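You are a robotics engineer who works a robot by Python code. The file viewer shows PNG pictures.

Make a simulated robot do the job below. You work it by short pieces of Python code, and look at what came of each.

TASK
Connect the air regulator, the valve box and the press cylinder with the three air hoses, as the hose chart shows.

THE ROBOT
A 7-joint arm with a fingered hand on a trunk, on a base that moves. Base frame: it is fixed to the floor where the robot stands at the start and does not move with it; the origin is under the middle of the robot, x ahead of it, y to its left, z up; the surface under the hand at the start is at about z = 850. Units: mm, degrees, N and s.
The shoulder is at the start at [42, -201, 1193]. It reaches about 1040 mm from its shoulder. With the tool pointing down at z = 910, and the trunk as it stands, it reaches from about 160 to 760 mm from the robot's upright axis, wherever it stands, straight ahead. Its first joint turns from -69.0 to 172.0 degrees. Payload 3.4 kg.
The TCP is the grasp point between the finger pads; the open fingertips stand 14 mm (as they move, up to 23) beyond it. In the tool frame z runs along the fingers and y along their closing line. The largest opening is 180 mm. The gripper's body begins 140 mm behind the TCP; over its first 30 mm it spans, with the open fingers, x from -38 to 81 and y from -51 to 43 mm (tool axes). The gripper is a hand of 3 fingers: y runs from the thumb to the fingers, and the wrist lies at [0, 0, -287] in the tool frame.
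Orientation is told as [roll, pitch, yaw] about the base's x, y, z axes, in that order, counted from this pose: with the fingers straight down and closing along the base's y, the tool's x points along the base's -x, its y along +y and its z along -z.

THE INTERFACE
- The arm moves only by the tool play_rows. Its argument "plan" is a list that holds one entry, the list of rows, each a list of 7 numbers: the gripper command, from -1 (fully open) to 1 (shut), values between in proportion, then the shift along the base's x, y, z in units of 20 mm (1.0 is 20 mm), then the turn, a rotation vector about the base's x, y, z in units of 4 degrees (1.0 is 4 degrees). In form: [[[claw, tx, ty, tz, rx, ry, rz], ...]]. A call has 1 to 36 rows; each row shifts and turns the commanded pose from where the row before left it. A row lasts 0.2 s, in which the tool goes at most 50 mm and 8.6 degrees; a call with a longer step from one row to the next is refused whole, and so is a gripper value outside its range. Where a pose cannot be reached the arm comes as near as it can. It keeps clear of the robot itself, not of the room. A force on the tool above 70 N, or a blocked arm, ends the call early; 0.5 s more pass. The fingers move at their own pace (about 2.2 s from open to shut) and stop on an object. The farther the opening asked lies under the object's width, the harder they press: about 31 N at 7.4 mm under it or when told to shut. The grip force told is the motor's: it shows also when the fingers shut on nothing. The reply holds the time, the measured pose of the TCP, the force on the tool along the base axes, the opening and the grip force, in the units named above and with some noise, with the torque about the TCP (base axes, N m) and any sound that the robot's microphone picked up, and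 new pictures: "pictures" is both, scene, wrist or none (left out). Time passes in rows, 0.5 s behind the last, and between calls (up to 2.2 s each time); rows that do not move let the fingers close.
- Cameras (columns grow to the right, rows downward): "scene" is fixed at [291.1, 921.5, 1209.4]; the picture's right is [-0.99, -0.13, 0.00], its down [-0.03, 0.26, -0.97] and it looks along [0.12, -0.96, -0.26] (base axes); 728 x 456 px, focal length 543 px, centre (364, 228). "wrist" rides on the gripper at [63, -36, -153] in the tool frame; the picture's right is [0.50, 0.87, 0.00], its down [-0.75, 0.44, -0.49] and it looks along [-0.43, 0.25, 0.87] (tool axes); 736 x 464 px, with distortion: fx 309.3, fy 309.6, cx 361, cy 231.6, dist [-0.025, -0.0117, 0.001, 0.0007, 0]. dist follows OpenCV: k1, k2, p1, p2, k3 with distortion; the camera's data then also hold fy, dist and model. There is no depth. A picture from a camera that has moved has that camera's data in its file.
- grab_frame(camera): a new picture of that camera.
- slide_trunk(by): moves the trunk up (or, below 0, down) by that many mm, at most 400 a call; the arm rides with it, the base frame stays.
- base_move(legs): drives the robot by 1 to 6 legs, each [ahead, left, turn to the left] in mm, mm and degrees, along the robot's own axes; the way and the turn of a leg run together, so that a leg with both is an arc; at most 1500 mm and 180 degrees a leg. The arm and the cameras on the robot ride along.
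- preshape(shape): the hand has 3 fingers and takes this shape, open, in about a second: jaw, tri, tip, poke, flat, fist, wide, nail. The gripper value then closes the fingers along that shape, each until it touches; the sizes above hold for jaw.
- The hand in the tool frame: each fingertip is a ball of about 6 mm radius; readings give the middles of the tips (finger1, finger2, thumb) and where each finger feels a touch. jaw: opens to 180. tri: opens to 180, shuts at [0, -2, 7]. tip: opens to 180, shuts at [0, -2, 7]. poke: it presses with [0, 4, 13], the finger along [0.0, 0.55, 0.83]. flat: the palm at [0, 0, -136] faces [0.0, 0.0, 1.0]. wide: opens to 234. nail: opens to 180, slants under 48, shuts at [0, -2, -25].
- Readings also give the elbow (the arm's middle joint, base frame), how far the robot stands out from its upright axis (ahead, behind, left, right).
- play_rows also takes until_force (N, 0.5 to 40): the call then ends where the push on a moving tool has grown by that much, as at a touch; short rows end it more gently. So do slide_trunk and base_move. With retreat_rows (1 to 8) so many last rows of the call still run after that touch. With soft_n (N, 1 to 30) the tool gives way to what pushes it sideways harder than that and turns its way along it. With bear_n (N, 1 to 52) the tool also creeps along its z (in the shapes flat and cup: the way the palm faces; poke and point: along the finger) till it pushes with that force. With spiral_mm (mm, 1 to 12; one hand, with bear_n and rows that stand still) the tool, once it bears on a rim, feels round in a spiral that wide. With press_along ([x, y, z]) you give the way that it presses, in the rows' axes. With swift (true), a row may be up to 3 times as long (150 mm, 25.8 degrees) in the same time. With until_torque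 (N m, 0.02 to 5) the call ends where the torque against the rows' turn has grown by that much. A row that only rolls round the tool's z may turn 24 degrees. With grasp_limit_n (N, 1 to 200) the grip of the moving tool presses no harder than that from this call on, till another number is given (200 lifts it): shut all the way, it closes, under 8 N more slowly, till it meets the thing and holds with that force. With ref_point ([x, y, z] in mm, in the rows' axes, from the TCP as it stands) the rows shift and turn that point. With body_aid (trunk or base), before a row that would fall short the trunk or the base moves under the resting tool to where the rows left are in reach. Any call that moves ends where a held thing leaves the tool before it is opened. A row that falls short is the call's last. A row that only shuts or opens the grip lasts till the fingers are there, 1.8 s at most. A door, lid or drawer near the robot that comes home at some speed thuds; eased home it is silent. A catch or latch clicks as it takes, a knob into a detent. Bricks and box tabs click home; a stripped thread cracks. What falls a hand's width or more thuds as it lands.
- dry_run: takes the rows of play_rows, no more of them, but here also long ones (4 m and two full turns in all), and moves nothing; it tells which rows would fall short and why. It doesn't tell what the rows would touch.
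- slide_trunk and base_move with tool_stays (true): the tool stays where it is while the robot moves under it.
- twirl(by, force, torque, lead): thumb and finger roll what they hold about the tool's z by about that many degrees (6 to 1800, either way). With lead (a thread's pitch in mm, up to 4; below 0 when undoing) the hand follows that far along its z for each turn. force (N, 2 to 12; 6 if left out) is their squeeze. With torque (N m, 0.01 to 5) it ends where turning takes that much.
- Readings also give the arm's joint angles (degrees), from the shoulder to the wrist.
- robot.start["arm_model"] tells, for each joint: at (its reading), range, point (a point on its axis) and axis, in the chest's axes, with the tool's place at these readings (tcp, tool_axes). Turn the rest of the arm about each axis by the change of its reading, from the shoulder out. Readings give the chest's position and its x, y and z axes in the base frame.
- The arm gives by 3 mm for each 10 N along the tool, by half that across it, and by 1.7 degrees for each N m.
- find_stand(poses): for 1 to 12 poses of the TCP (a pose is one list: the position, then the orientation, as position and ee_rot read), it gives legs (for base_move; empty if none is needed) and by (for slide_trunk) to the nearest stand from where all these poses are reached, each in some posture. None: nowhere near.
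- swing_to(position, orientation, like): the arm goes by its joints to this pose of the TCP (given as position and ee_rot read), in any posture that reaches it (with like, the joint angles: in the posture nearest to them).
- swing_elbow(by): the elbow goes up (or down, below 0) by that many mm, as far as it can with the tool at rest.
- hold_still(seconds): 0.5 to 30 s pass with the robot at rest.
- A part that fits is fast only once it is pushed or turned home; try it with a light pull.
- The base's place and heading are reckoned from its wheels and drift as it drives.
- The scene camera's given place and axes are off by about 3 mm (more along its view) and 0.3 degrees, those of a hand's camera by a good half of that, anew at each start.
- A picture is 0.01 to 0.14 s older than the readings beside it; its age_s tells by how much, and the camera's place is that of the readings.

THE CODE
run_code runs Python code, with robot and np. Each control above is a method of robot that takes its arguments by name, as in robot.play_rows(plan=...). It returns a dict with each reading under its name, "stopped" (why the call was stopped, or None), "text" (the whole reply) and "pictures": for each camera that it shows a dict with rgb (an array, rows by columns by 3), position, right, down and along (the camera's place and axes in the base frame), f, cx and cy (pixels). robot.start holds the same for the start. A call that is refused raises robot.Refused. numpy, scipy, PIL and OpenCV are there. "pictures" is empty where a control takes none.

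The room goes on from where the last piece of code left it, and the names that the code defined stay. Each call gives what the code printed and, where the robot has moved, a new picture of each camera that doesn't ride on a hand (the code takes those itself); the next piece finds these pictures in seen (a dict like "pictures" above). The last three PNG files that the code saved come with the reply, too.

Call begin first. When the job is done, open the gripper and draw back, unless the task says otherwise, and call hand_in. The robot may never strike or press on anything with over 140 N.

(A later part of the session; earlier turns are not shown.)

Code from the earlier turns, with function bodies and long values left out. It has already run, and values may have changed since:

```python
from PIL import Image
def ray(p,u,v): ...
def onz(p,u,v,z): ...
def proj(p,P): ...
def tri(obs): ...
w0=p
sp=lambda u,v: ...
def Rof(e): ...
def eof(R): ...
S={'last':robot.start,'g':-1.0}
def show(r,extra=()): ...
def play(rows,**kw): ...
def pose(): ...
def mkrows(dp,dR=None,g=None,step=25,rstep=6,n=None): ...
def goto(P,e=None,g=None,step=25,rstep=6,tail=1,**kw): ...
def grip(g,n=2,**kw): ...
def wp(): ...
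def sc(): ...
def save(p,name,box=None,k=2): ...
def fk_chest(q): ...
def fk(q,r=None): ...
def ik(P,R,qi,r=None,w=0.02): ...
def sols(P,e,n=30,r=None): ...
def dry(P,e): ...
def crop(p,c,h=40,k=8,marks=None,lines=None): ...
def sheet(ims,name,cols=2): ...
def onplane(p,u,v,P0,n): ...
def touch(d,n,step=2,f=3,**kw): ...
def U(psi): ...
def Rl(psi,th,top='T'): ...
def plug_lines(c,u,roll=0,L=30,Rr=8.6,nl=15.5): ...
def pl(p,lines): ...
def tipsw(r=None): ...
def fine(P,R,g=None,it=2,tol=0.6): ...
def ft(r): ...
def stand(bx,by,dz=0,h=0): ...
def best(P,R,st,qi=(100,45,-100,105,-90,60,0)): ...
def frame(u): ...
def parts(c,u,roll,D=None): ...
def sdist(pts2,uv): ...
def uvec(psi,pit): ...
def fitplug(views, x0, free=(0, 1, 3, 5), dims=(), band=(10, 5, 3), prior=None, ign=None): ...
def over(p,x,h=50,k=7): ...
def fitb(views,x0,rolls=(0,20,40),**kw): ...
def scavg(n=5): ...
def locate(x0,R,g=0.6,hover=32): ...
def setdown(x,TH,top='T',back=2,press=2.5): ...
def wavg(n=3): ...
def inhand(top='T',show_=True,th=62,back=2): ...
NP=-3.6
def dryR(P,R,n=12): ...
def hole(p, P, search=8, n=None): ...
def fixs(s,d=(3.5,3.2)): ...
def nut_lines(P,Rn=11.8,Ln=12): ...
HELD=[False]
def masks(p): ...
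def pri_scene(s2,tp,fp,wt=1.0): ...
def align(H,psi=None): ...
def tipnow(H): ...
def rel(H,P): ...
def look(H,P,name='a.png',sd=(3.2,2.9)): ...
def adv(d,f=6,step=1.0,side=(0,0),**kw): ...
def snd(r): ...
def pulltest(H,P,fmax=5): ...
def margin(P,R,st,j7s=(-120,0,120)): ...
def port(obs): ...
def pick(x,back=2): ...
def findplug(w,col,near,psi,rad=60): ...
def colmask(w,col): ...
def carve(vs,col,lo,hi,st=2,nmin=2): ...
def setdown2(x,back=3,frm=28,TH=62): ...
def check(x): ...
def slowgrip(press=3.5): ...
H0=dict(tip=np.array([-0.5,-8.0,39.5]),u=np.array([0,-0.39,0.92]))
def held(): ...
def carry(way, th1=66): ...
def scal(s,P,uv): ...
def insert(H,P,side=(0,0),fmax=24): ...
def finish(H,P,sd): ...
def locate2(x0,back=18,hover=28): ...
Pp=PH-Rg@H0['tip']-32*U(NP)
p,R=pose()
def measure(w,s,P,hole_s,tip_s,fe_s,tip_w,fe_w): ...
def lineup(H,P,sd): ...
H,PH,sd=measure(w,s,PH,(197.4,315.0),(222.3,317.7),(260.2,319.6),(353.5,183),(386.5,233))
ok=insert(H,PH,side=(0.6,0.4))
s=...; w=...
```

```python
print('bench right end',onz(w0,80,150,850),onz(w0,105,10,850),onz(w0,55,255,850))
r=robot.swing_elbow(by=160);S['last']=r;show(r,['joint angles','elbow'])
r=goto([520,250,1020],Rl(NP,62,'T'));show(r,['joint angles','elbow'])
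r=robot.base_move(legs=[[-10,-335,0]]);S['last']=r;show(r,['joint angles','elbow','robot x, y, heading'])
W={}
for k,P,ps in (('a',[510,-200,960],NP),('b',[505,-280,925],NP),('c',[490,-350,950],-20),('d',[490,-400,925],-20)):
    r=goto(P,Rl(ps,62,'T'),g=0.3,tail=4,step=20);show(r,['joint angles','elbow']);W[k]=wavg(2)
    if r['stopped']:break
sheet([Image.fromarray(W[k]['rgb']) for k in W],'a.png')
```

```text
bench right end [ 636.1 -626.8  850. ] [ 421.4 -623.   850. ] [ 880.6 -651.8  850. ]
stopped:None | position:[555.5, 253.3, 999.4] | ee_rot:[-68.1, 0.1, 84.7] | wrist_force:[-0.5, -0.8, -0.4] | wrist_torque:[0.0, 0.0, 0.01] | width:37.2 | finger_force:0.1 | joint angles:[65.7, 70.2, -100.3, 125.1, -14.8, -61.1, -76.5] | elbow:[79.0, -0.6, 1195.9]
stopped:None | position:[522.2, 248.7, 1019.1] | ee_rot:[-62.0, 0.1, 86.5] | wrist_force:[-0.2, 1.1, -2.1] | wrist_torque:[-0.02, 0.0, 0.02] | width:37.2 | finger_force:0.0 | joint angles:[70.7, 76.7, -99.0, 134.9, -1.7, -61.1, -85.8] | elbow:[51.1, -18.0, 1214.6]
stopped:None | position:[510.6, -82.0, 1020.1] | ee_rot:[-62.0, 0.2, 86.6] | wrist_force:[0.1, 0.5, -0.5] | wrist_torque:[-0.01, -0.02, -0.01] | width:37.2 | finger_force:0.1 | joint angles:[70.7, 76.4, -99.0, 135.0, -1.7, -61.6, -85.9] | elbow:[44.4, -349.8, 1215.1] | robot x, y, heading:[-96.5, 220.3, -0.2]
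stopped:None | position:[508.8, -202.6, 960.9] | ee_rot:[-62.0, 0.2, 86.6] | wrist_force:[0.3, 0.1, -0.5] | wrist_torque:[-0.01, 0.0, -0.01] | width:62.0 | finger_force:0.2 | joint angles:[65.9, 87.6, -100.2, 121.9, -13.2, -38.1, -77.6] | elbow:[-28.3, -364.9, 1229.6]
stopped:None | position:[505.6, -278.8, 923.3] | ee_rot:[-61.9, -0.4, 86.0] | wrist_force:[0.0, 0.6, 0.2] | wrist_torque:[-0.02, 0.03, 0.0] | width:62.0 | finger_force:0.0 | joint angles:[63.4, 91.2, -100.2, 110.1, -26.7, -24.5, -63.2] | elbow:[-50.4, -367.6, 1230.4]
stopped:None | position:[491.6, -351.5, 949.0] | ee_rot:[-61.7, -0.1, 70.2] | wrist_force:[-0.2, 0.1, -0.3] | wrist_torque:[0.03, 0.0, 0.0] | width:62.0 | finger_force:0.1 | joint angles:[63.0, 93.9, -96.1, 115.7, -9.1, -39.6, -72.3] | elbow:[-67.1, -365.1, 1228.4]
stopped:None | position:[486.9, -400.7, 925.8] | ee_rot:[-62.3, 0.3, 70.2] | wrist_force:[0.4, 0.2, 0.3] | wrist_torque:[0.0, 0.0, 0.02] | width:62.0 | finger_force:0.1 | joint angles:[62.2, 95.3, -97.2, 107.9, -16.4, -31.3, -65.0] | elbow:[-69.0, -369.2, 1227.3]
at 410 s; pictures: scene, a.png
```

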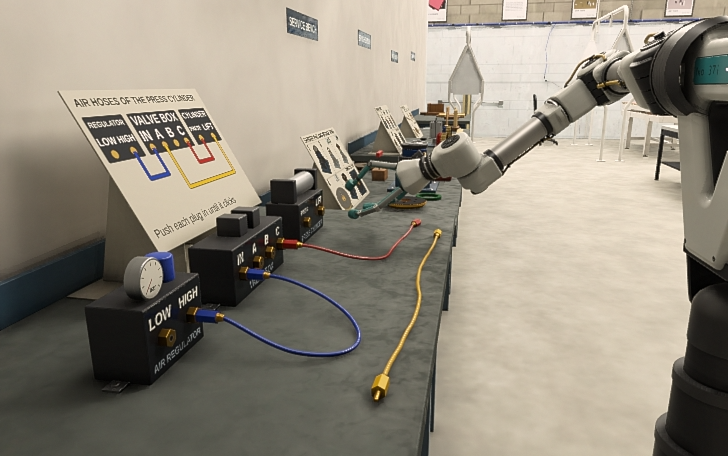

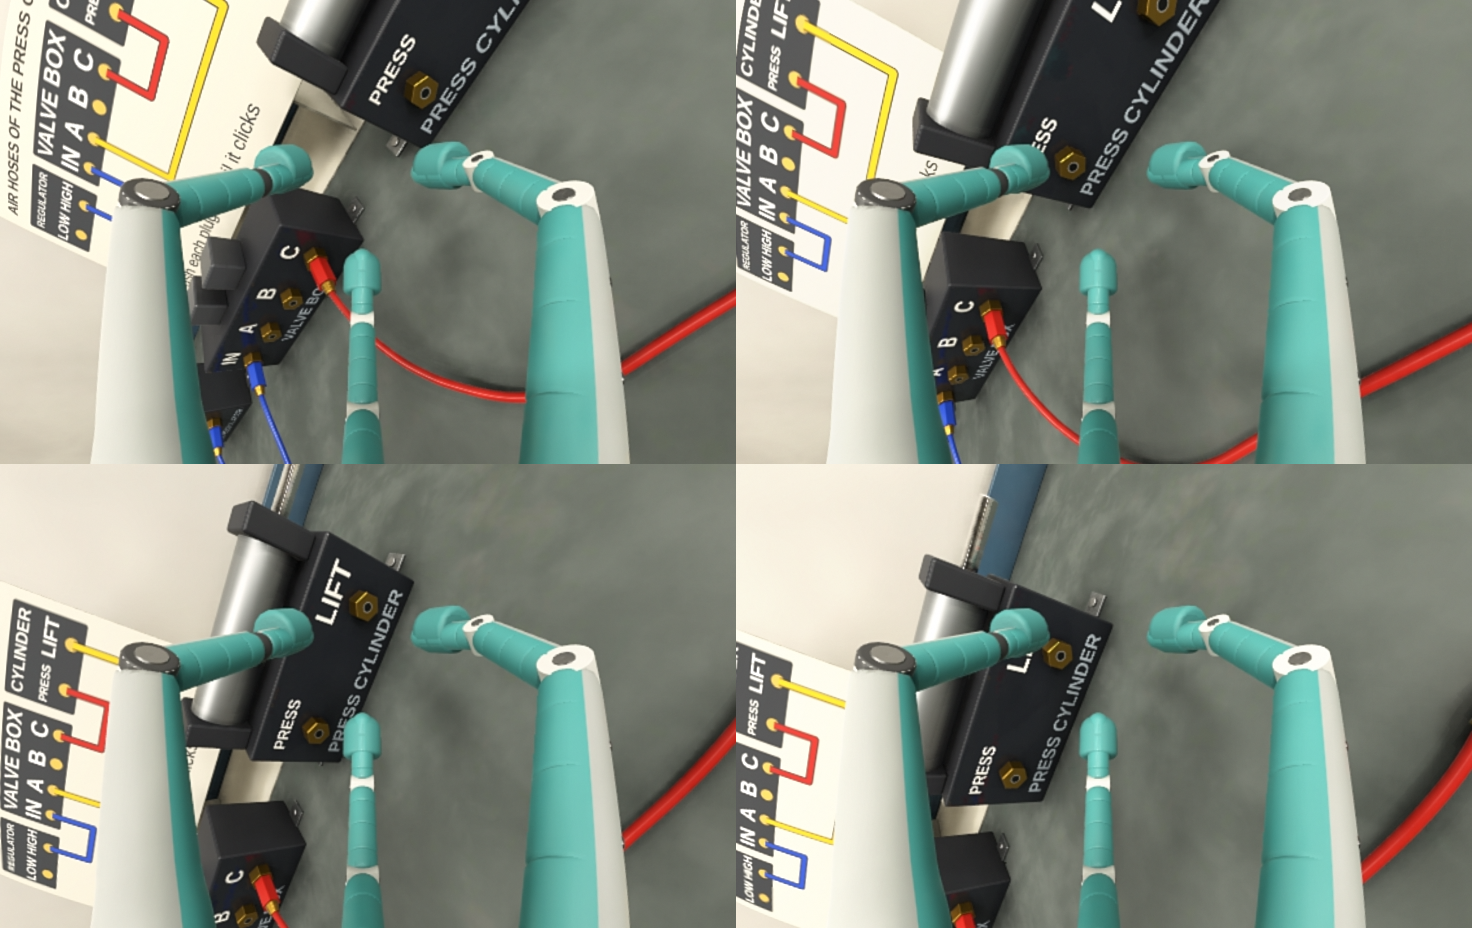

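```python
P2={}
for n,o in dict(PRESS=[('a',425,93),('b',337,167),('c',319,270),('d',280,314)],LIFT=[('b',424,5),('c',368,144),('d',324,193)],A=[('a',272,335),('b',226,377)]).items():
    X,res=port([(W[k],u,v) for k,u,v in o]);P2[n]=X;print(n,X,res)
d=P2['PRESS']-P2['LIFT'];print(np.degrees(np.arctan2(d[1],d[0]))-90)
p0,_=pose();P=np.array([356,-440,925.])
dryR(P-[0,0,57],Rl(-103,62,'T'),n=24)
for t in (0.33,0.66,1):
    r=goto(p0+(P-p0)*t+[0,0,25*np.sin(np.pi*t)],Rl(-20+(-103+20)*t,62,'T'),g=0.5,step=15,rstep=5,tail=0 if t<1 else 3);show(r,['joint angles','elbow'])
    if r['stopped']:break
w=wavg();save(w,'a.png')
x0=findplug(w,'r',[348,-465,859],-103);x0[2]=858.8
x,er=fitb([w],x0,rolls=(30,),free=(0,1,3));print(x,er);sheet([over(w,x,50,7)],'b.png',1)
```

```text
PRESS [ 583.1 -275.3  899.7] [0.4 0.9 0.5 0.3]
LIFT [ 575.9 -394.6  898.9] [0.9 0.5 0.6]
A [601.2  20.7 900.8] [0.3 0.3]
-3.4457129952173347
every row is in reach
stopped:None | position:[444.9, -413.6, 946.8] | ee_rot:[-62.1, -0.2, 42.3] | wrist_force:[0.1, -0.3, 0.1] | wrist_torque:[0.03, -0.01, 0.02] | width:44.3 | finger_force:0.0 | joint angles:[63.1, 90.3, -92.7, 121.1, 4.1, -71.6, -67.9] | elbow:[-38.4, -368.6, 1201.8]
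stopped:None | position:[401.3, -425.6, 948.5] | ee_rot:[-62.0, -0.2, 15.7] | wrist_force:[1.0, 0.5, -0.2] | wrist_torque:[0.0, 0.0, -0.02] | width:44.3 | finger_force:0.1 | joint angles:[65.2, 80.3, -88.3, 119.5, 18.2, -102.1, -59.4] | elbow:[24.0, -356.2, 1169.6]
stopped:None | position:[354.3, -441.1, 924.2] | ee_rot:[-61.8, 0.3, -13.4] | wrist_force:[-0.1, 0.3, 0.1] | wrist_torque:[0.01, -0.03, 0.01] | width:44.2 | finger_force:0.1 | joint angles:[90.3, 70.4, -113.3, 107.7, 43.6, -116.4, -37.9] | elbow:[98.0, -334.6, 1179.0]
[ 343.1 -457.9  858.8 -114.1    0.    30. ] 0.298
at 416 s; pictures: scene, a.png, b.png
```

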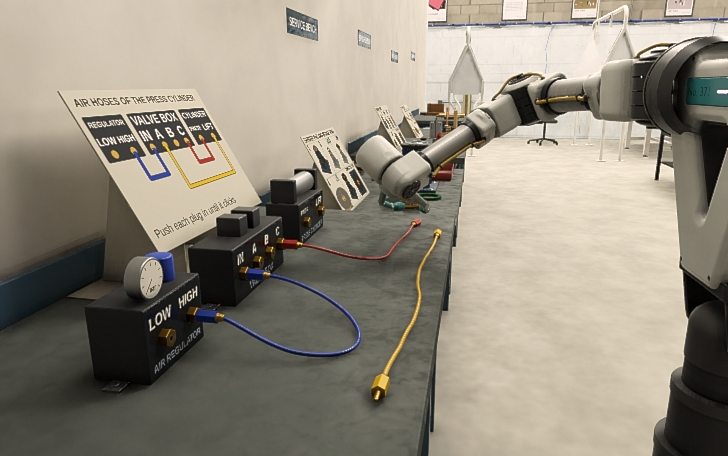

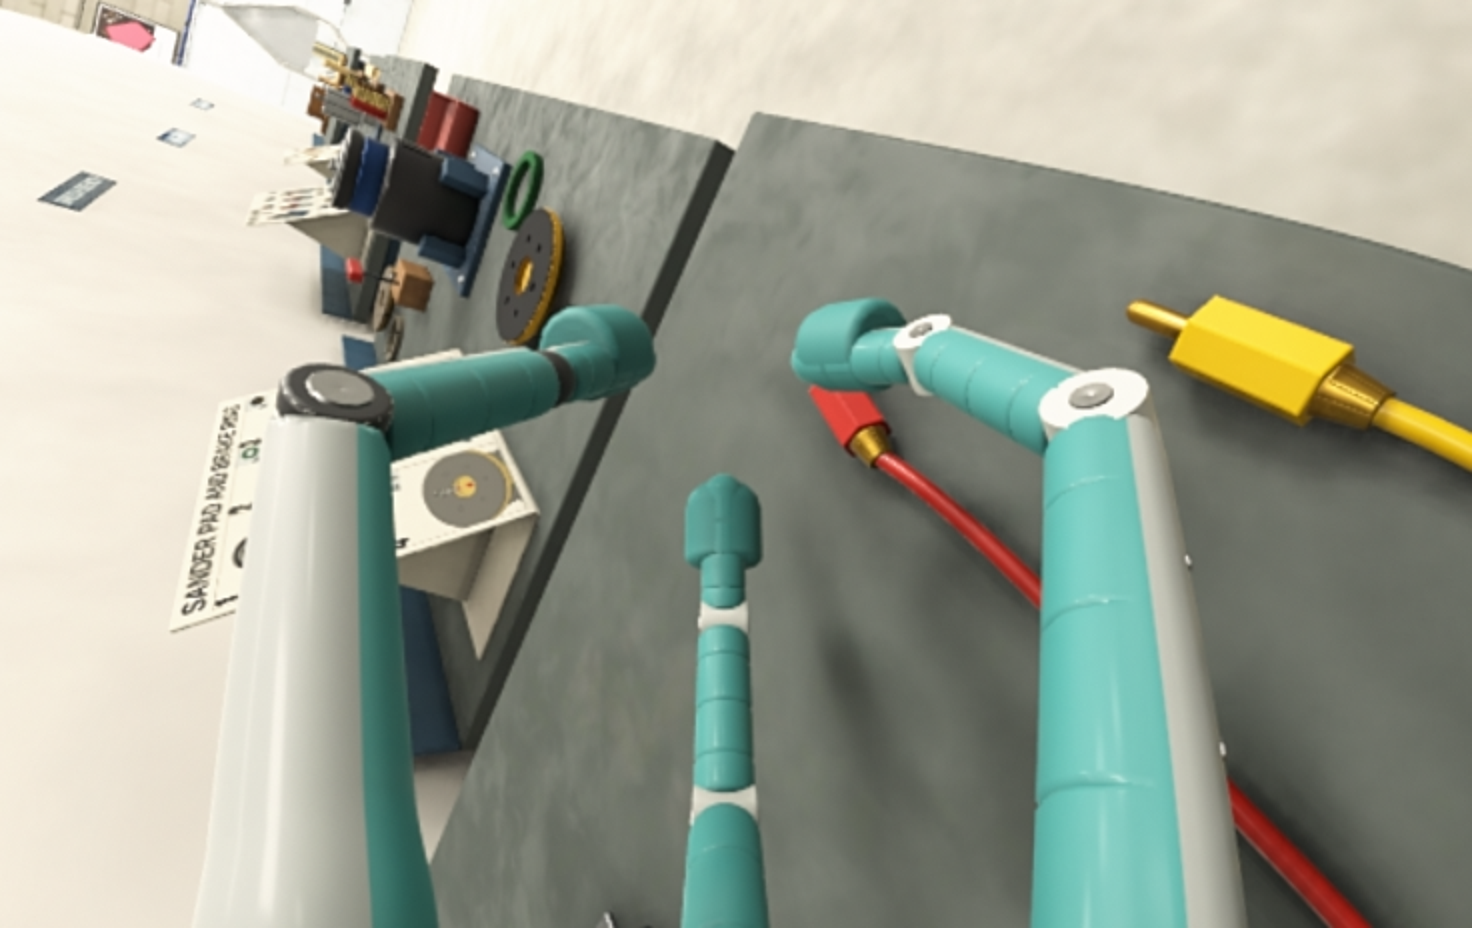

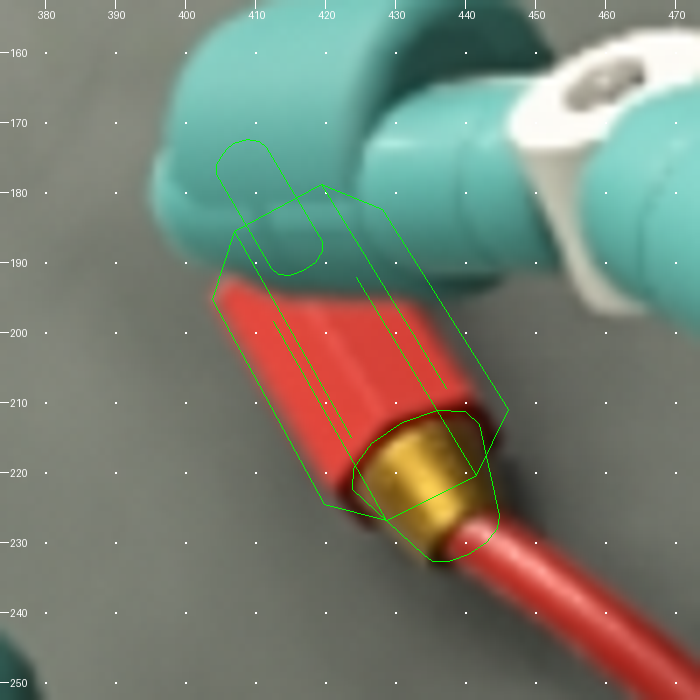

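```python
r=robot.swing_elbow(by=80);S['last']=r;show(r,['joint angles','elbow'])
x,w1=locate2(x)
for ro in (0,15,30,45):
    print(fitplug([w1],[*x[:5],ro],free=(0,1,3,5))[:2])
y=x.copy();y[5]=0
sheet([over(w1,x,45,8),over(w1,y,45,8)],'a.png')
```

```text
stopped:None | position:[355.6, -440.5, 924.4] | ee_rot:[-61.8, 0.3, -13.4] | wrist_force:[-0.2, 0.4, 0.4] | wrist_torque:[0.01, -0.02, -0.02] | width:44.2 | finger_force:0.1 | joint angles:[113.3, 64.1, -144.0, 108.4, 54.3, -107.2, -29.5] | elbow:[123.5, -322.1, 1249.0]
stopped:None | position:[351.5, -439.5, 896.8] | ee_rot:[-62.0, 0.5, -24.1] | wrist_force:[-0.3, 0.7, -0.1] | wrist_torque:[0.02, -0.01, 0.01] | width:44.2 | finger_force:0.0 | joint angles:[103.2, 61.0, -133.2, 98.6, 61.0, -111.1, -26.3] | elbow:[148.7, -310.5, 1215.1]
[ 345.1 -457.4  858.8 -111.5    0.    30. ] 0.336
(array([ 345.2, -457.5,  858.8, -111.6,    0. ,   -8.9]), np.float64(0.19612995341179218))
(array([ 345.2, -457.5,  858.8, -111.5,    0. ,   -8.9]), np.float64(0.19624543912323922))
(array([ 345.2, -457.5,  858.8, -111.5,    0. ,   51.1]), np.float64(0.19613031629076252))
(array([ 345.2, -457.5,  858.8, -111.5,    0. ,   51.1]), np.float64(0.19613008071641672))
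at 420 s; pictures: scene, a.png
```

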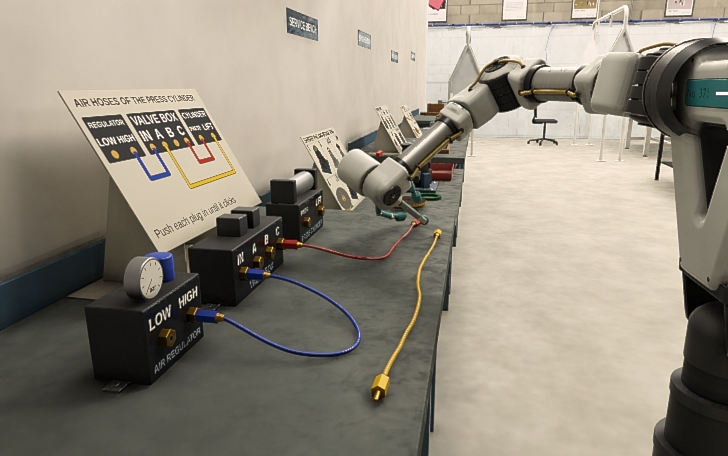

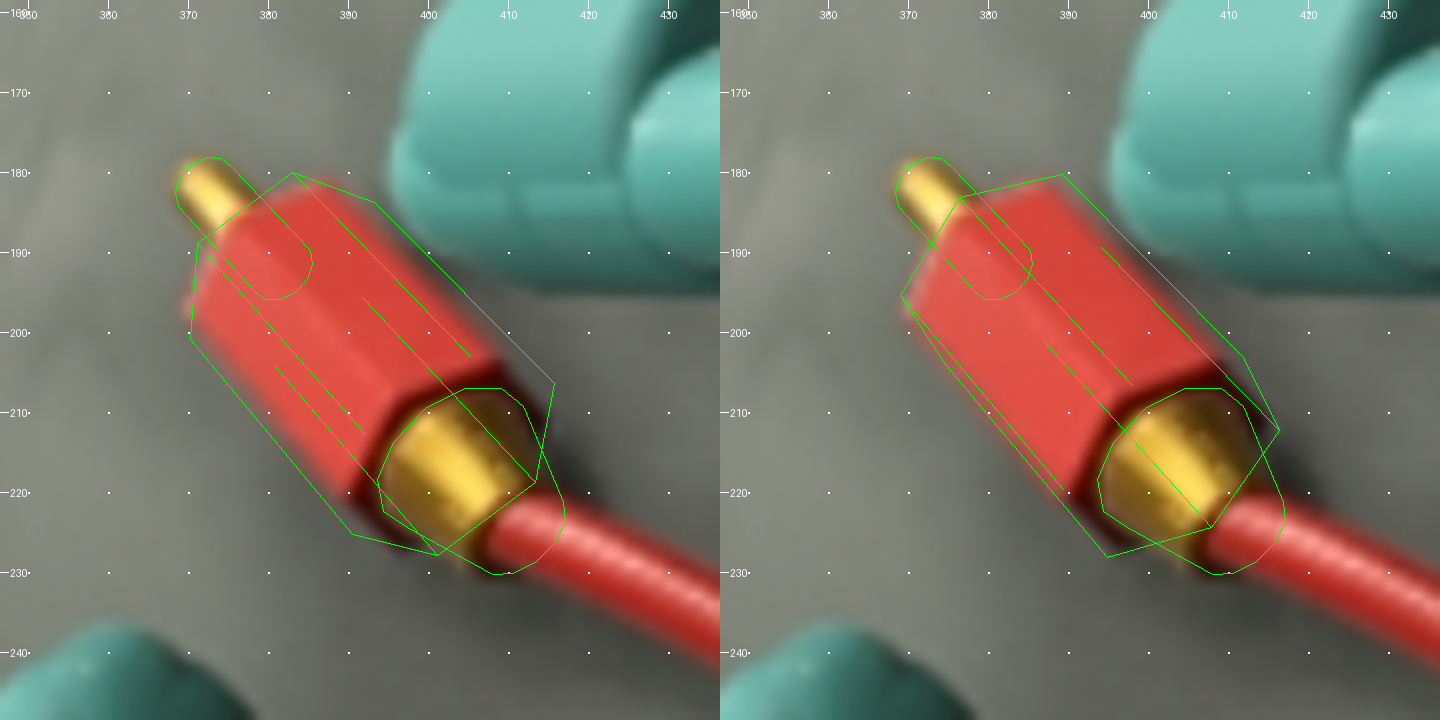

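```python
def check(x):
    HELD[0]=True;w=wavg();y,er=fitb([w],x,rolls=(x[5],),free=(0,1,3),band=(8,5,3));HELD[0]=False
    tp=tipsw();m=(tp[0]+tp[1])/2;u,a,b=frame(U(y[3]));p,R=pose()
    print('plug',y,er,'centre from side fingers: ahead %.1f left %.1f'%((y[:3]-m)@u,(y[:3]-m)@a),'hand heading %.1f'%np.degrees(np.arctan2(R[1,2],R[0,2])))
    S['off']=((y[:3]-m)@u,(y[:3]-m)@a)
    return y,w
x[5]=-7
r=setdown2(x,back=3.5,frm=0);show(r,['joint angles','elbow'])
x,w=check(x);sheet([over(w,x,50,7)],'b.png',1)
if 2<S['off'][0]<6 and abs(S['off'][1])<1.5: ok=slowgrip();print(ok)
```

```text
tips [[18.8, 10.3, 7.0], [-18.2, 10.2, 8.0], [0.1, -22.4, 8.1]] touch [[25.8, 19.1, 6.9], [-25.9, 20.1, 7.4], None] w 30.8 ff 0.0 F [0.3, -0.5, 3.8] pos [348.6, -452.4, 869.8] stopped in row 9: the force on the tool changed by as much as was asked; the commanded pose now lies on the row's line, as far along as the tool got
stopped:stopped in row 9: the force on the tool changed by as much as was asked; the commanded pose now lies on the row's line, as far along as the tool got | position:[348.6, -452.4, 869.8] | ee_rot:[-62.2, 0.0, -21.0] | wrist_force:[0.3, -0.5, 3.8] | wrist_torque:[-0.02, 0.0, 0.04] | width:30.8 | finger_force:0.0 | joint angles:[98.0, 63.5, -130.0, 99.0, 54.8, -109.1, -27.6] | elbow:[135.6, -315.0, 1195.4]
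plug [ 345.2 -458.5  858.8 -111.2    0.    -7. ] 0.212 centre from side fingers: ahead 5.0 left -0.7 hand heading -111.0
  tips [[15.8, 7.6, 8.7], [-15.8, 8.1, 7.7], [0.1, -22.4, 8.1]] touch [[23.0, 15.8, 7.6], [-22.9, 16.6, 8.4], None] w 23.8 ff 0.1 F [-0.6, 0.1, 4.2] pos [348.0, -450.9, 866.9] 
4 [856.  856.5 872.6]
  tips [[13.7, 6.5, 8.5], [-15.0, 6.0, 8.4], [0.1, -11.4, 6.9]] touch [[8.2, 5.7, 7.9], [-10.3, 6.1, 7.9], [-0.1, -6.4, 9.0]] w 13.1 ff 4.0 F [0.3, 0.9, 1.0] pos [347.4, -450.7, 865.7] 
8 [857.6 858.2 871.8]
  tips [[12.4, 5.4, 7.3], [-12.7, 5.1, 6.7], [-0.7, -10.0, 6.1]] touch [[9.2, 5.5, 6.9], [-8.8, 6.2, 7.3], [0.5, -7.0, 8.9]] w 13.7 ff 8.2 F [0.6, -0.7, 2.8] pos [347.4, -450.9, 865.8] 
13 [858.4 858.2 871. ]
  tips [[12.7, 4.5, 7.3], [-12.7, 5.1, 6.7], [0.4, -9.1, 6.1]] touch [[9.1, 4.9, 6.6], [-9.2, 4.8, 7.2], [-0.9, -5.8, 7.0]] w 14.5 ff 13.2 F [0.4, -0.3, 4.3] pos [347.4, -451.1, 865.8] 
20 [859.2 859.3 872.6]
  tips [[11.9, 4.5, 7.9], [-12.7, 5.1, 6.7], [0.1, -8.9, 4.8]] touch [[9.0, 4.9, 6.9], [-8.6, 5.2, 6.7], [-0.4, -5.4, 7.5]] w 14.2 ff 20.1 F [-0.2, -0.8, 5.5] pos [348.1, -451.1, 866.9] 
  tips [[13.1, 6.7, 7.5], [-13.0, 6.0, 6.5], [-0.5, -7.1, 5.0]] touch [[8.0, 5.5, 7.2], [-8.5, 5.7, 6.7], [0.0, -4.1, 7.0]] w 13.6 ff 20.0 F [0.1, 0.2, -0.4] pos [347.3, -452.1, 871.8] 
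  tips [[13.1, 6.7, 7.5], [-13.0, 6.0, 6.5], [-0.5, -7.1, 5.0]] touch [[9.0, 6.6, 6.8], [-9.7, 5.9, 6.5], [-0.1, -3.6, 7.5]] w 12.5 ff 20.0 F [-0.9, 0.3, 0.8] pos [347.3, -452.1, 871.8] 
True
at 436 s; pictures: scene, b.png, a.png
```

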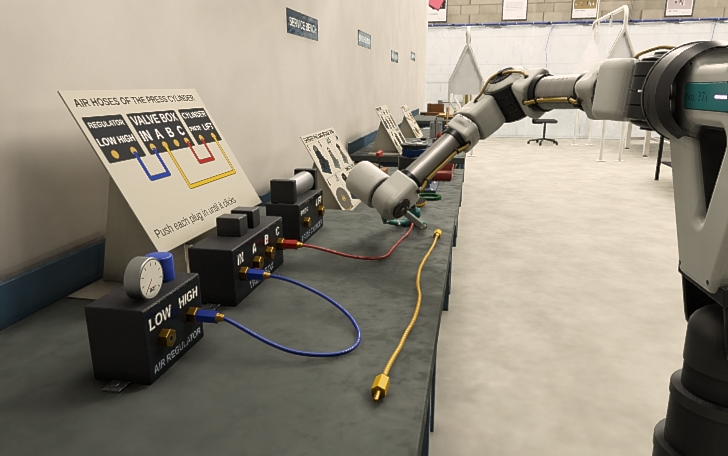

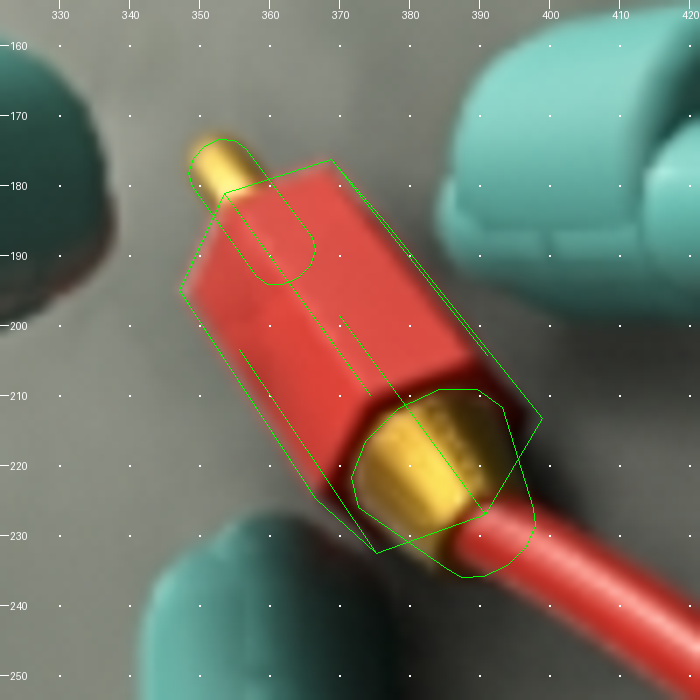

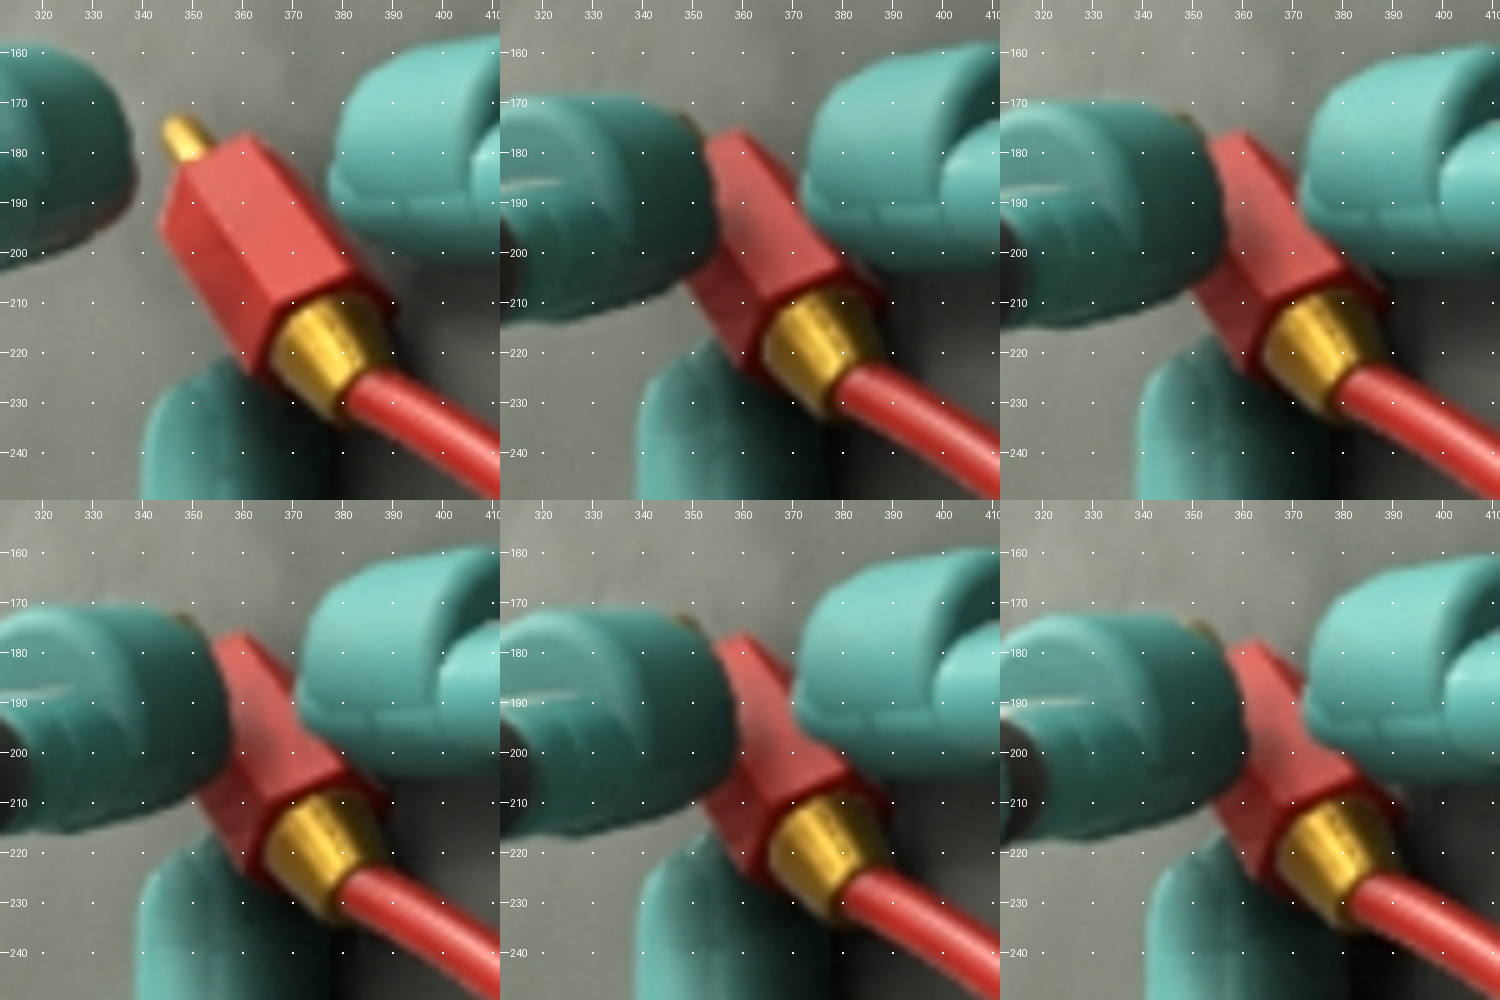

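```python
PP=P2['PRESS'].copy();Rg=Rl(NP,67,'T');Pp=PP-Rg@H0['tip']-32*U(NP)
p,R=pose()
ok=carry([(p+[8,8,36],-106,62),([392,-425,912],-83,62),([435,-385,912],-55,63),([478,-330,912],-28,65),(Pp,NP,67)])
w=wavg();s=fixs(scavg(8),(3.2,2.9));ft(S['last'])
sheet([crop(w,(350,185),55,7),crop(s,proj(s,pose()[0]+[30,0,-8])[0],27,14,marks=proj(s,[PP]))],'a.png')
```

```text
stopped:None | position:[357.1, -443.9, 907.0] | ee_rot:[-61.9, 0.3, -16.5] | wrist_force:[-1.4, 0.7, 0.1] | wrist_torque:[0.01, -0.01, 0.01] | width:12.8 | finger_force:19.9 | joint angles:[101.9, 66.4, -128.9, 104.9, 51.5, -112.2, -31.9] | elbow:[120.3, -325.1, 1202.9]
stopped:None | position:[390.1, -425.3, 912.1] | ee_rot:[-61.9, 0.0, 7.5] | wrist_force:[0.0, -0.4, 0.0] | wrist_torque:[0.02, 0.01, 0.04] | width:12.7 | finger_force:20.0 | joint angles:[101.8, 74.9, -129.8, 117.5, 29.6, -104.1, -44.9] | elbow:[66.2, -347.4, 1189.8]
stopped:None | position:[436.1, -384.7, 910.0] | ee_rot:[-63.2, -0.4, 34.7] | wrist_force:[-0.5, -0.3, -0.4] | wrist_torque:[-0.03, -0.02, 0.0] | width:11.4 | finger_force:20.4 | joint angles:[89.4, 83.5, -122.0, 123.3, 5.7, -85.8, -58.8] | elbow:[12.6, -364.4, 1180.0]
stopped:None | position:[477.4, -331.0, 914.1] | ee_rot:[-64.9, 0.1, 62.2] | wrist_force:[-0.6, -0.8, 0.0] | wrist_torque:[0.03, -0.01, -0.01] | width:11.4 | finger_force:20.3 | joint angles:[86.9, 91.4, -121.4, 122.4, -11.9, -57.0, -67.6] | elbow:[-43.5, -366.6, 1184.3]
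stopped:None | position:[512.2, -271.4, 908.0] | ee_rot:[-67.1, -0.2, 86.4] | wrist_force:[0.5, 0.2, -0.5] | wrist_torque:[-0.02, -0.04, -0.01] | width:11.4 | finger_force:19.8 | joint angles:[86.2, 93.0, -120.3, 112.0, -35.0, -26.6, -57.4] | elbow:[-53.2, -369.6, 1184.2]
  tips [[12.1, 5.6, 6.8], [-12.0, 5.2, 7.3], [-0.2, -7.0, 5.4]] touch [[9.0, 6.4, 7.2], [-8.4, 5.3, 6.8], [0.7, -4.4, 7.6]] w 11.4 ff 19.8 F [0.5, 0.2, -0.5] pos [512.2, -271.4, 908.0]
at 451 s; pictures: scene, a.png
```

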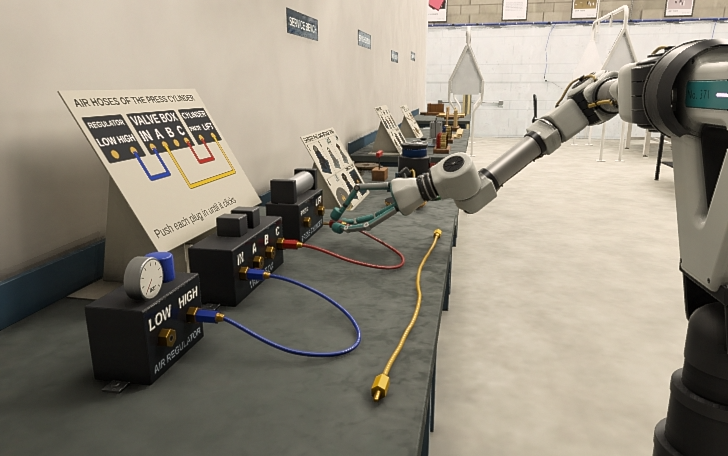

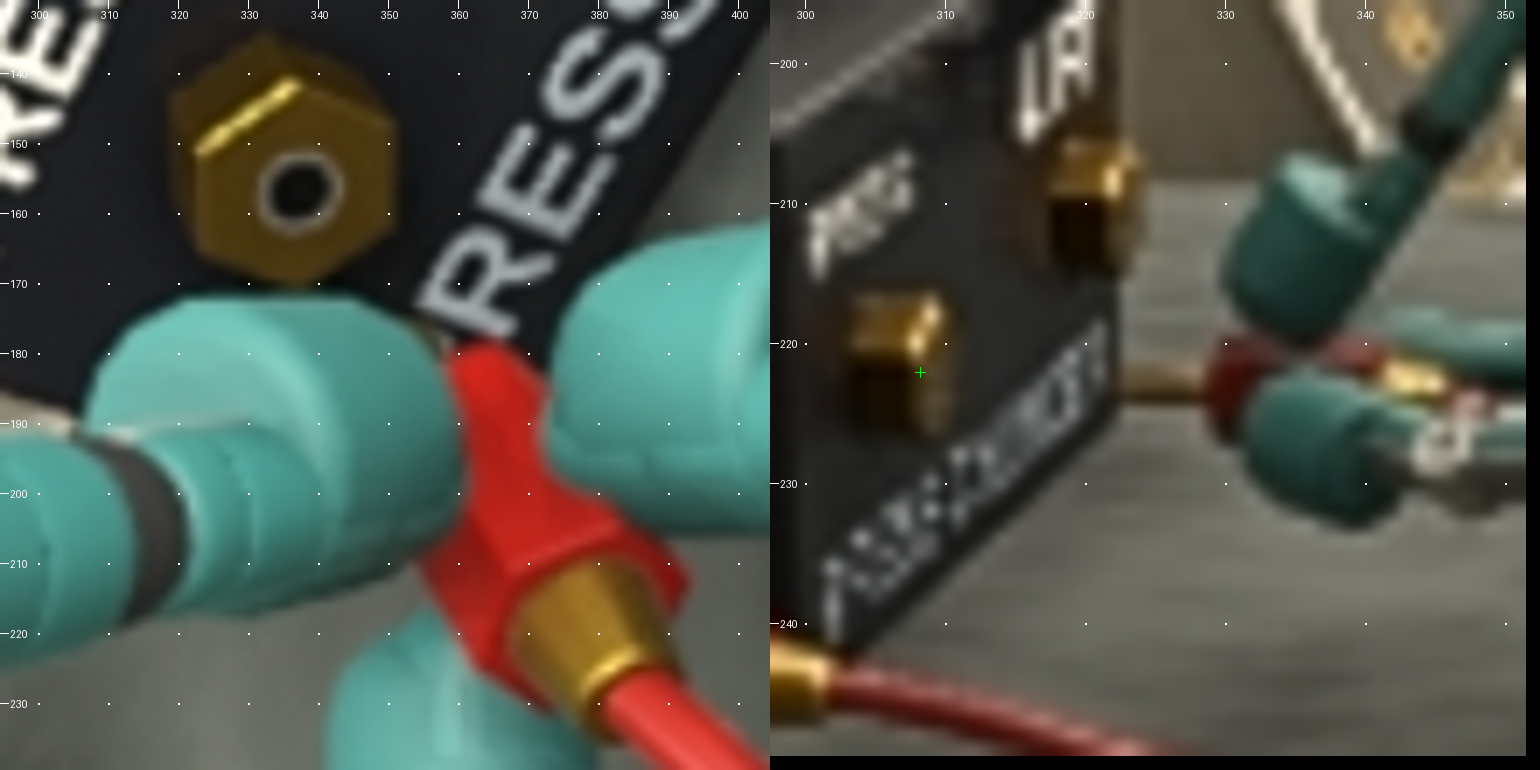

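```python
H,PP,sd=measure(w,s,PP,(309.2,221.7),(322.0,222.9),(345.5,223.6),(352,180),(384,229.5));print(H,sd)
w,s=lineup(H,PP,sd)
```

```text
hole [337.3 156.9] 33.4 shift [0.1 1.1 0.2]
tri [ 552.3 -271.5  898.7] [0.2 0.2] [ 497.2 -269.4  899.8] [0.4 0.4] len 55.1 yaw -2.2 pitch -1.1 tool [-2.4 -7.  40.5] [ -1.   13.4 -10.7]
{'tip': array([-2.4, -7. , 40.5]), 'u': array([-0. , -0.4,  0.9])} (np.float64(4.310140095390182), np.float64(2.464033955258003))
[-68.2  -0.2  85. ]
  tips [[12.1, 5.6, 6.8], [-12.0, 5.2, 7.3], [-0.2, -7.0, 5.4]] touch [[9.7, 6.1, 6.6], [-9.5, 5.3, 7.5], [0.5, -4.2, 8.0]] w 11.4 ff 19.7 F [-0.7, 0.0, -0.4] pos [533.0, -272.5, 907.6] 
[-10.   -0.   -0.8]
stopped:None | position:[533.0, -272.5, 907.6] | ee_rot:[-68.3, -0.1, 85.0] | wrist_force:[-0.7, 0.0, -0.4] | wrist_torque:[-0.05, -0.01, 0.01] | width:11.4 | finger_force:19.7 | joint angles:[86.6, 90.4, -119.8, 110.7, -33.3, -29.1, -57.5] | elbow:[-34.1, -370.3, 1173.7]
at 453 s; pictures: scene, a.png
```

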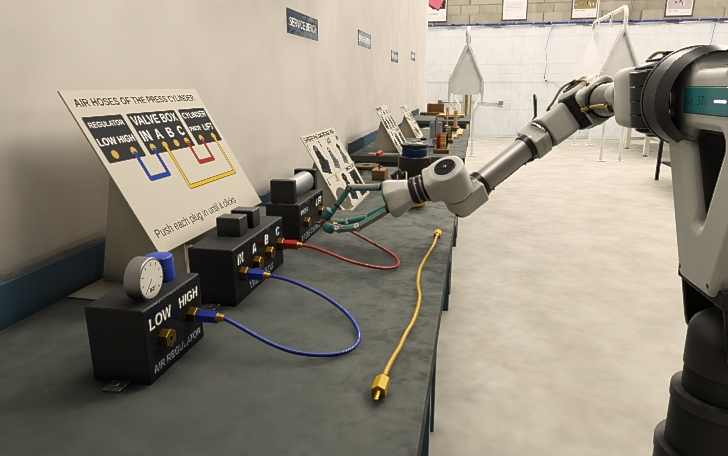

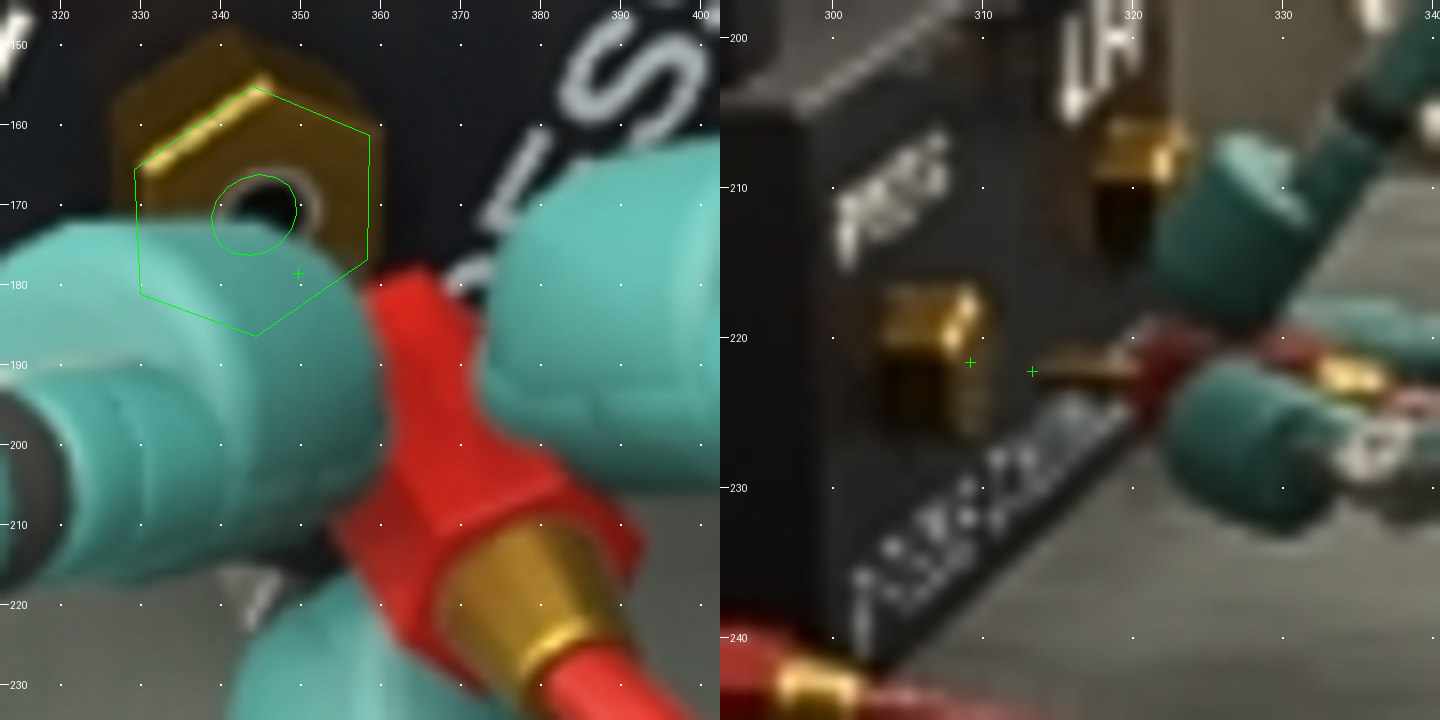

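```python
ok=insert(H,PP,side=(-0.6,0.8));print(ok);show(S['last'],['joint angles','elbow'])
if ok: finish(H,PP,sd)
else: w,s=look(H,PP,sd=sd)
```

```text
[-3.8  0.   1.1] [0.1, 0.1, 0.6] None
[5.6 1.5 2.7] [-3.4, 1.8, -0.1] None
[ 8.8 -0.1  0.9] [-3.5  1.7 -0.3] 11.3 [] 
[10.4  0.5  0.5] [-3.1  2.4  0.2] 11.3 [] 
[11.8  0.9  1.2] [-5.1  1.6  0.3] 11.3 [] 
[12.5  0.2  0.2] [-8.5  3.4  0.9] 11.5 [] 
[13.8  0.3  0.9] [-11.1   3.7   0.6] 11.7 [] 
[17.1  0.9 -0. ] [-11.    3.2   0.9] 11.7 ['heard: snap'] 
True
stopped:None | position:[560.1, -273.4, 908.6] | ee_rot:[-68.0, -0.3, 85.2] | wrist_force:[-11.0, 3.2, 0.9] | wrist_torque:[0.06, 0.06, 0.08] | width:11.7 | finger_force:20.0 | joint angles:[86.7, 86.8, -118.4, 106.5, -30.6, -27.4, -58.0] | elbow:[-13.2, -368.2, 1172.5]
  pull -8.4 [17.1  0.9  0.1] []
  pull -6.0 [16.9  0.8  0.1] []
  pull -3.7 [16.7  0.8  0.1] []
  pull -1.2 [16.6  0.4  0.2] []
  pull 0.9 [16.5  0.4  0.3] []
  pull 4.1 [16.2  0.5  0.5] []
  pull 7.9 [15.5  0.7 -0.4] []
  tips [[11.5, 6.5, 7.2], [-13.3, 6.9, 6.7], [0.3, -5.9, 5.2]] touch [[8.9, 6.9, 7.2], [-9.4, 7.0, 6.5], [0.1, -3.7, 6.9]] w 11.7 ff 20.1 F [2.9, 4.3, -0.6] pos [558.9, -273.6, 908.2] 
  tips [[21.0, 11.3, 7.2], [-20.3, 11.9, 7.5], [0.8, -23.0, 7.3]] touch None w 34.1 ff 0.1 F [-0.6, -1.0, -0.3] pos [558.2, -275.5, 909.9] 
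  tips [[22.0, 13.1, 7.4], [-21.9, 13.2, 8.5], [-0.1, -24.4, 8.1]] touch None w 36.6 ff 0.1 F [-0.2, 0.3, -0.1] pos [545.5, -275.1, 943.5] 
  tips [[22.0, 13.1, 7.4], [-21.9, 13.2, 8.5], [-0.1, -24.4, 8.1]] touch None w 36.6 ff 0.3 F [1.1, -0.1, -0.3] pos [519.8, -275.1, 1001.7] 
stopped:None | position:[519.8, -275.1, 1001.7] | ee_rot:[-68.2, -0.5, 85.0] | wrist_force:[1.1, -0.1, -0.3] | wrist_torque:[0.01, -0.02, -0.03] | width:36.6 | finger_force:0.3 | joint angles:[85.9, 98.4, -105.9, 123.1, -4.9, -29.4, -86.0] | elbow:[-83.1, -367.8, 1180.8]
at 477 s; pictures: scene, a.png
```

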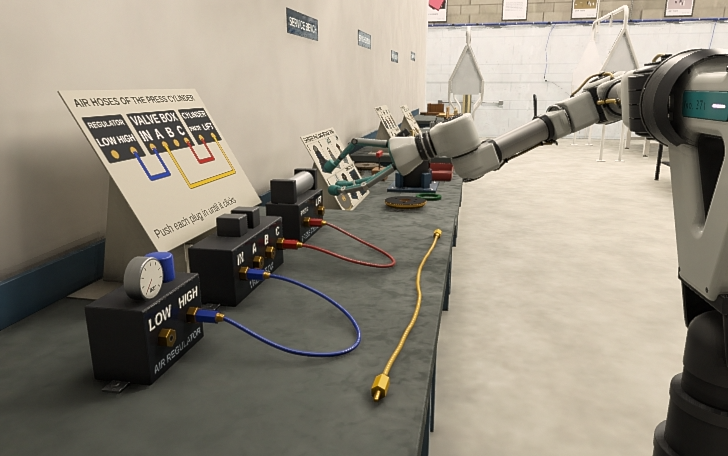

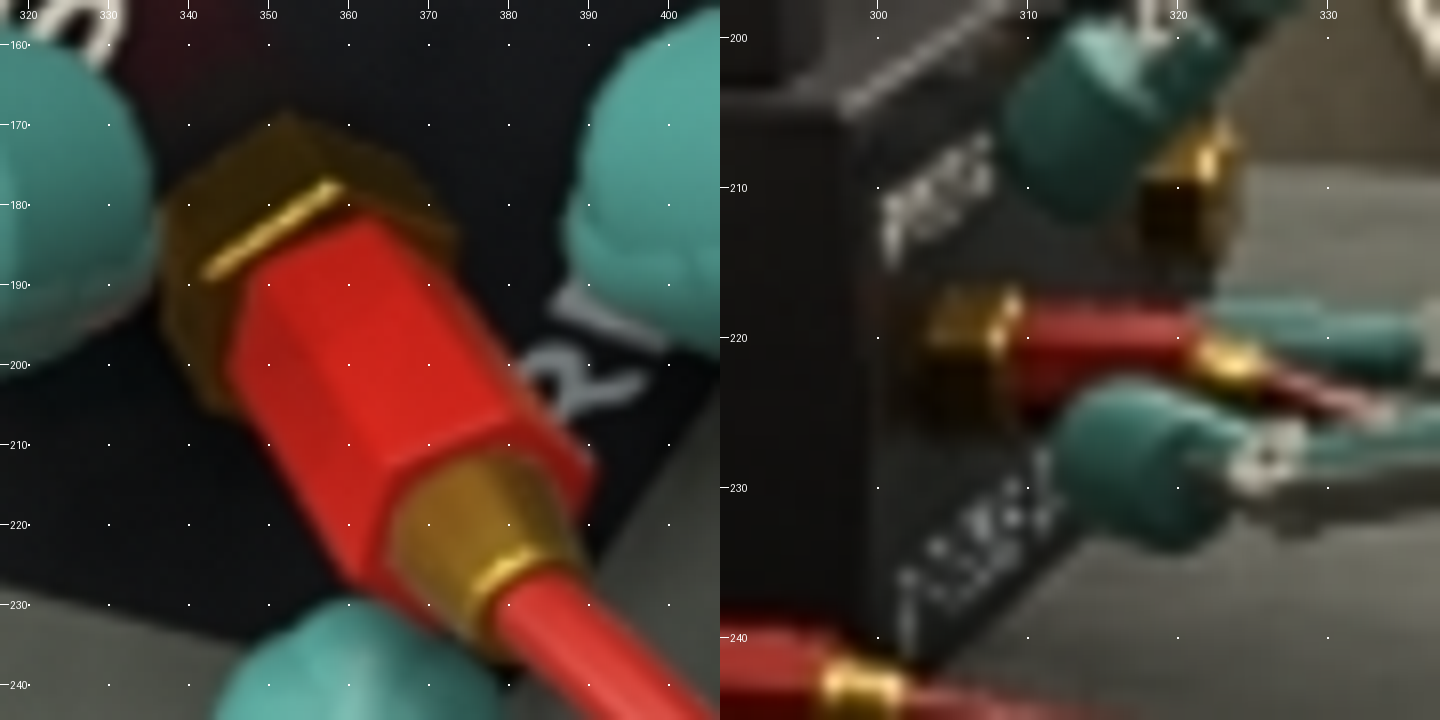

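```python
print(fitb([w0],[285,-358,858.8,-100,0,30],rolls=(30,),free=(0,1,3)))
for st in ((-96,220,0),(-96,320,0),(-150,320,0),(-150,250,0)):
    print(st)
    for n,P,ps,th in (('y2',[285,-352,868],-100,62),('LIFTpre',[505,-390,910],-3.6,67),('LIFT',[552,-393,910],-3.6,67),('y1',[325,195,868],88,62),('Apre',[530,25,910],-3.6,67)):
        print('  ',n,*margin(np.array(P,float),Rl(ps,th,'T'),stand(*st),(-60,)))
```

```text
(array([ 285.7, -359.5,  858.8,  -95.6,    0. ,   30. ]), np.float64(0.185))
(-96, 220, 0)
   y2 [ 106.2   66.5 -142.1  126.    52.1 -115.   -13.9] 0.0 0 [ 118.6 -326.1 1204.4]
   LIFTpre [ 129.5  103.9 -147.    92.3  -65.     2.1  -35.4] 2.8 0 [-100.3 -358.8 1127.6]
   LIFT [ -11.8   94.6   -9.8   85.7 -123.2   -2.9   39.4] 0.0 41 [ -16.9 -365.1 1209.1]
   y1 [ 62.8  67.5 -93.2 113.9 -41.   32.4 -90.7] 0.0 30 [  95.5 -324.4 1099.8]
   Apre [  72.4   58.4 -108.7  129.7  -14.4  -76.3  -74.3] 0.0 14 [ 153.2 -292.9 1099.4]
(-96, 320, 0)
   y2 [  80.6   80.1 -112.5  116.4   34.4 -111.3  -34.6] 0.0 4 [  35.2 -255.1 1159. ]
   LIFTpre [ 127.9  101.6 -147.    92.9   53.1    0.3 -151.4] 0.0 0 [ -89.4 -261.6 1137.5]
   LIFT [ -16.2   82.8   -4.2   84.3   42.2    2.8 -137.9] 0.0 34 [ -41.9 -262.5 1134.4]
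   y1 [  49.4   77.1  -78.6  109.2  -35.3   45.6 -101.1] 0.0 35 [  33.1 -249.1 1115.5]
   Apre [ 52.4  73.1 -86.  127.8 -17.4 -59.  -79.8] 0.0 16 [  53.7 -239.9 1099.9]
(-150, 320, 0)
   y2 [  86.9   72.9 -117.3  107.9   38.5 -109.   -35.9] 0.0 6 [  28.8 -240.6 1161.1]
   LIFTpre [  -8.2   81.9  -12.2   81.5   28.7    4.2 -125. ] 0.0 47 [ -90.7 -261.1 1126.8]
   LIFT [  43.7   80.7  -65.3   74.    35.9    5.5 -128.1] 0.0 44 [ -40.  -256.1 1131.6]
   y1 [  60.6   71.2  -87.   100.6  -32.5   48.6 -101.1] 0.0 43 [  21.5 -234.9 1109.3]
   Apre [ 61.5  68.3 -91.2 119.9 -12.8 -55.7 -80.2] 0.0 24 [  36.5 -226.6 1099.9]
(-150, 250, 0)
   y2 [  97.7   65.9 -130.1  114.6   48.3 -113.1  -24.3] 0.0 2 [  72.  -292.3 1183.6]
   LIFTpre [ 130.1   88.6 -147.    84.1 -149.1   -0.6   61.6] 9.1 0 [ -70.9 -335.3 1187.2]
   LIFT [ 17.1  77.2 -32.9  75.9 -28.9   3.9 -70.6] 0.0 68 [ -59.2 -322.6 1100. ]
   y1 [ 65.   65.3 -92.  104.3 -35.5  40.  -95. ] 0.0 40 [  56.7 -287.4 1099.8]
   Apre [  71.    59.5 -102.4  121.5  -11.3  -66.4  -77.1] 0.0 22 [  93.5 -266.7 1099.7]
at 477 s; pictures: none, as the robot has not moved
```

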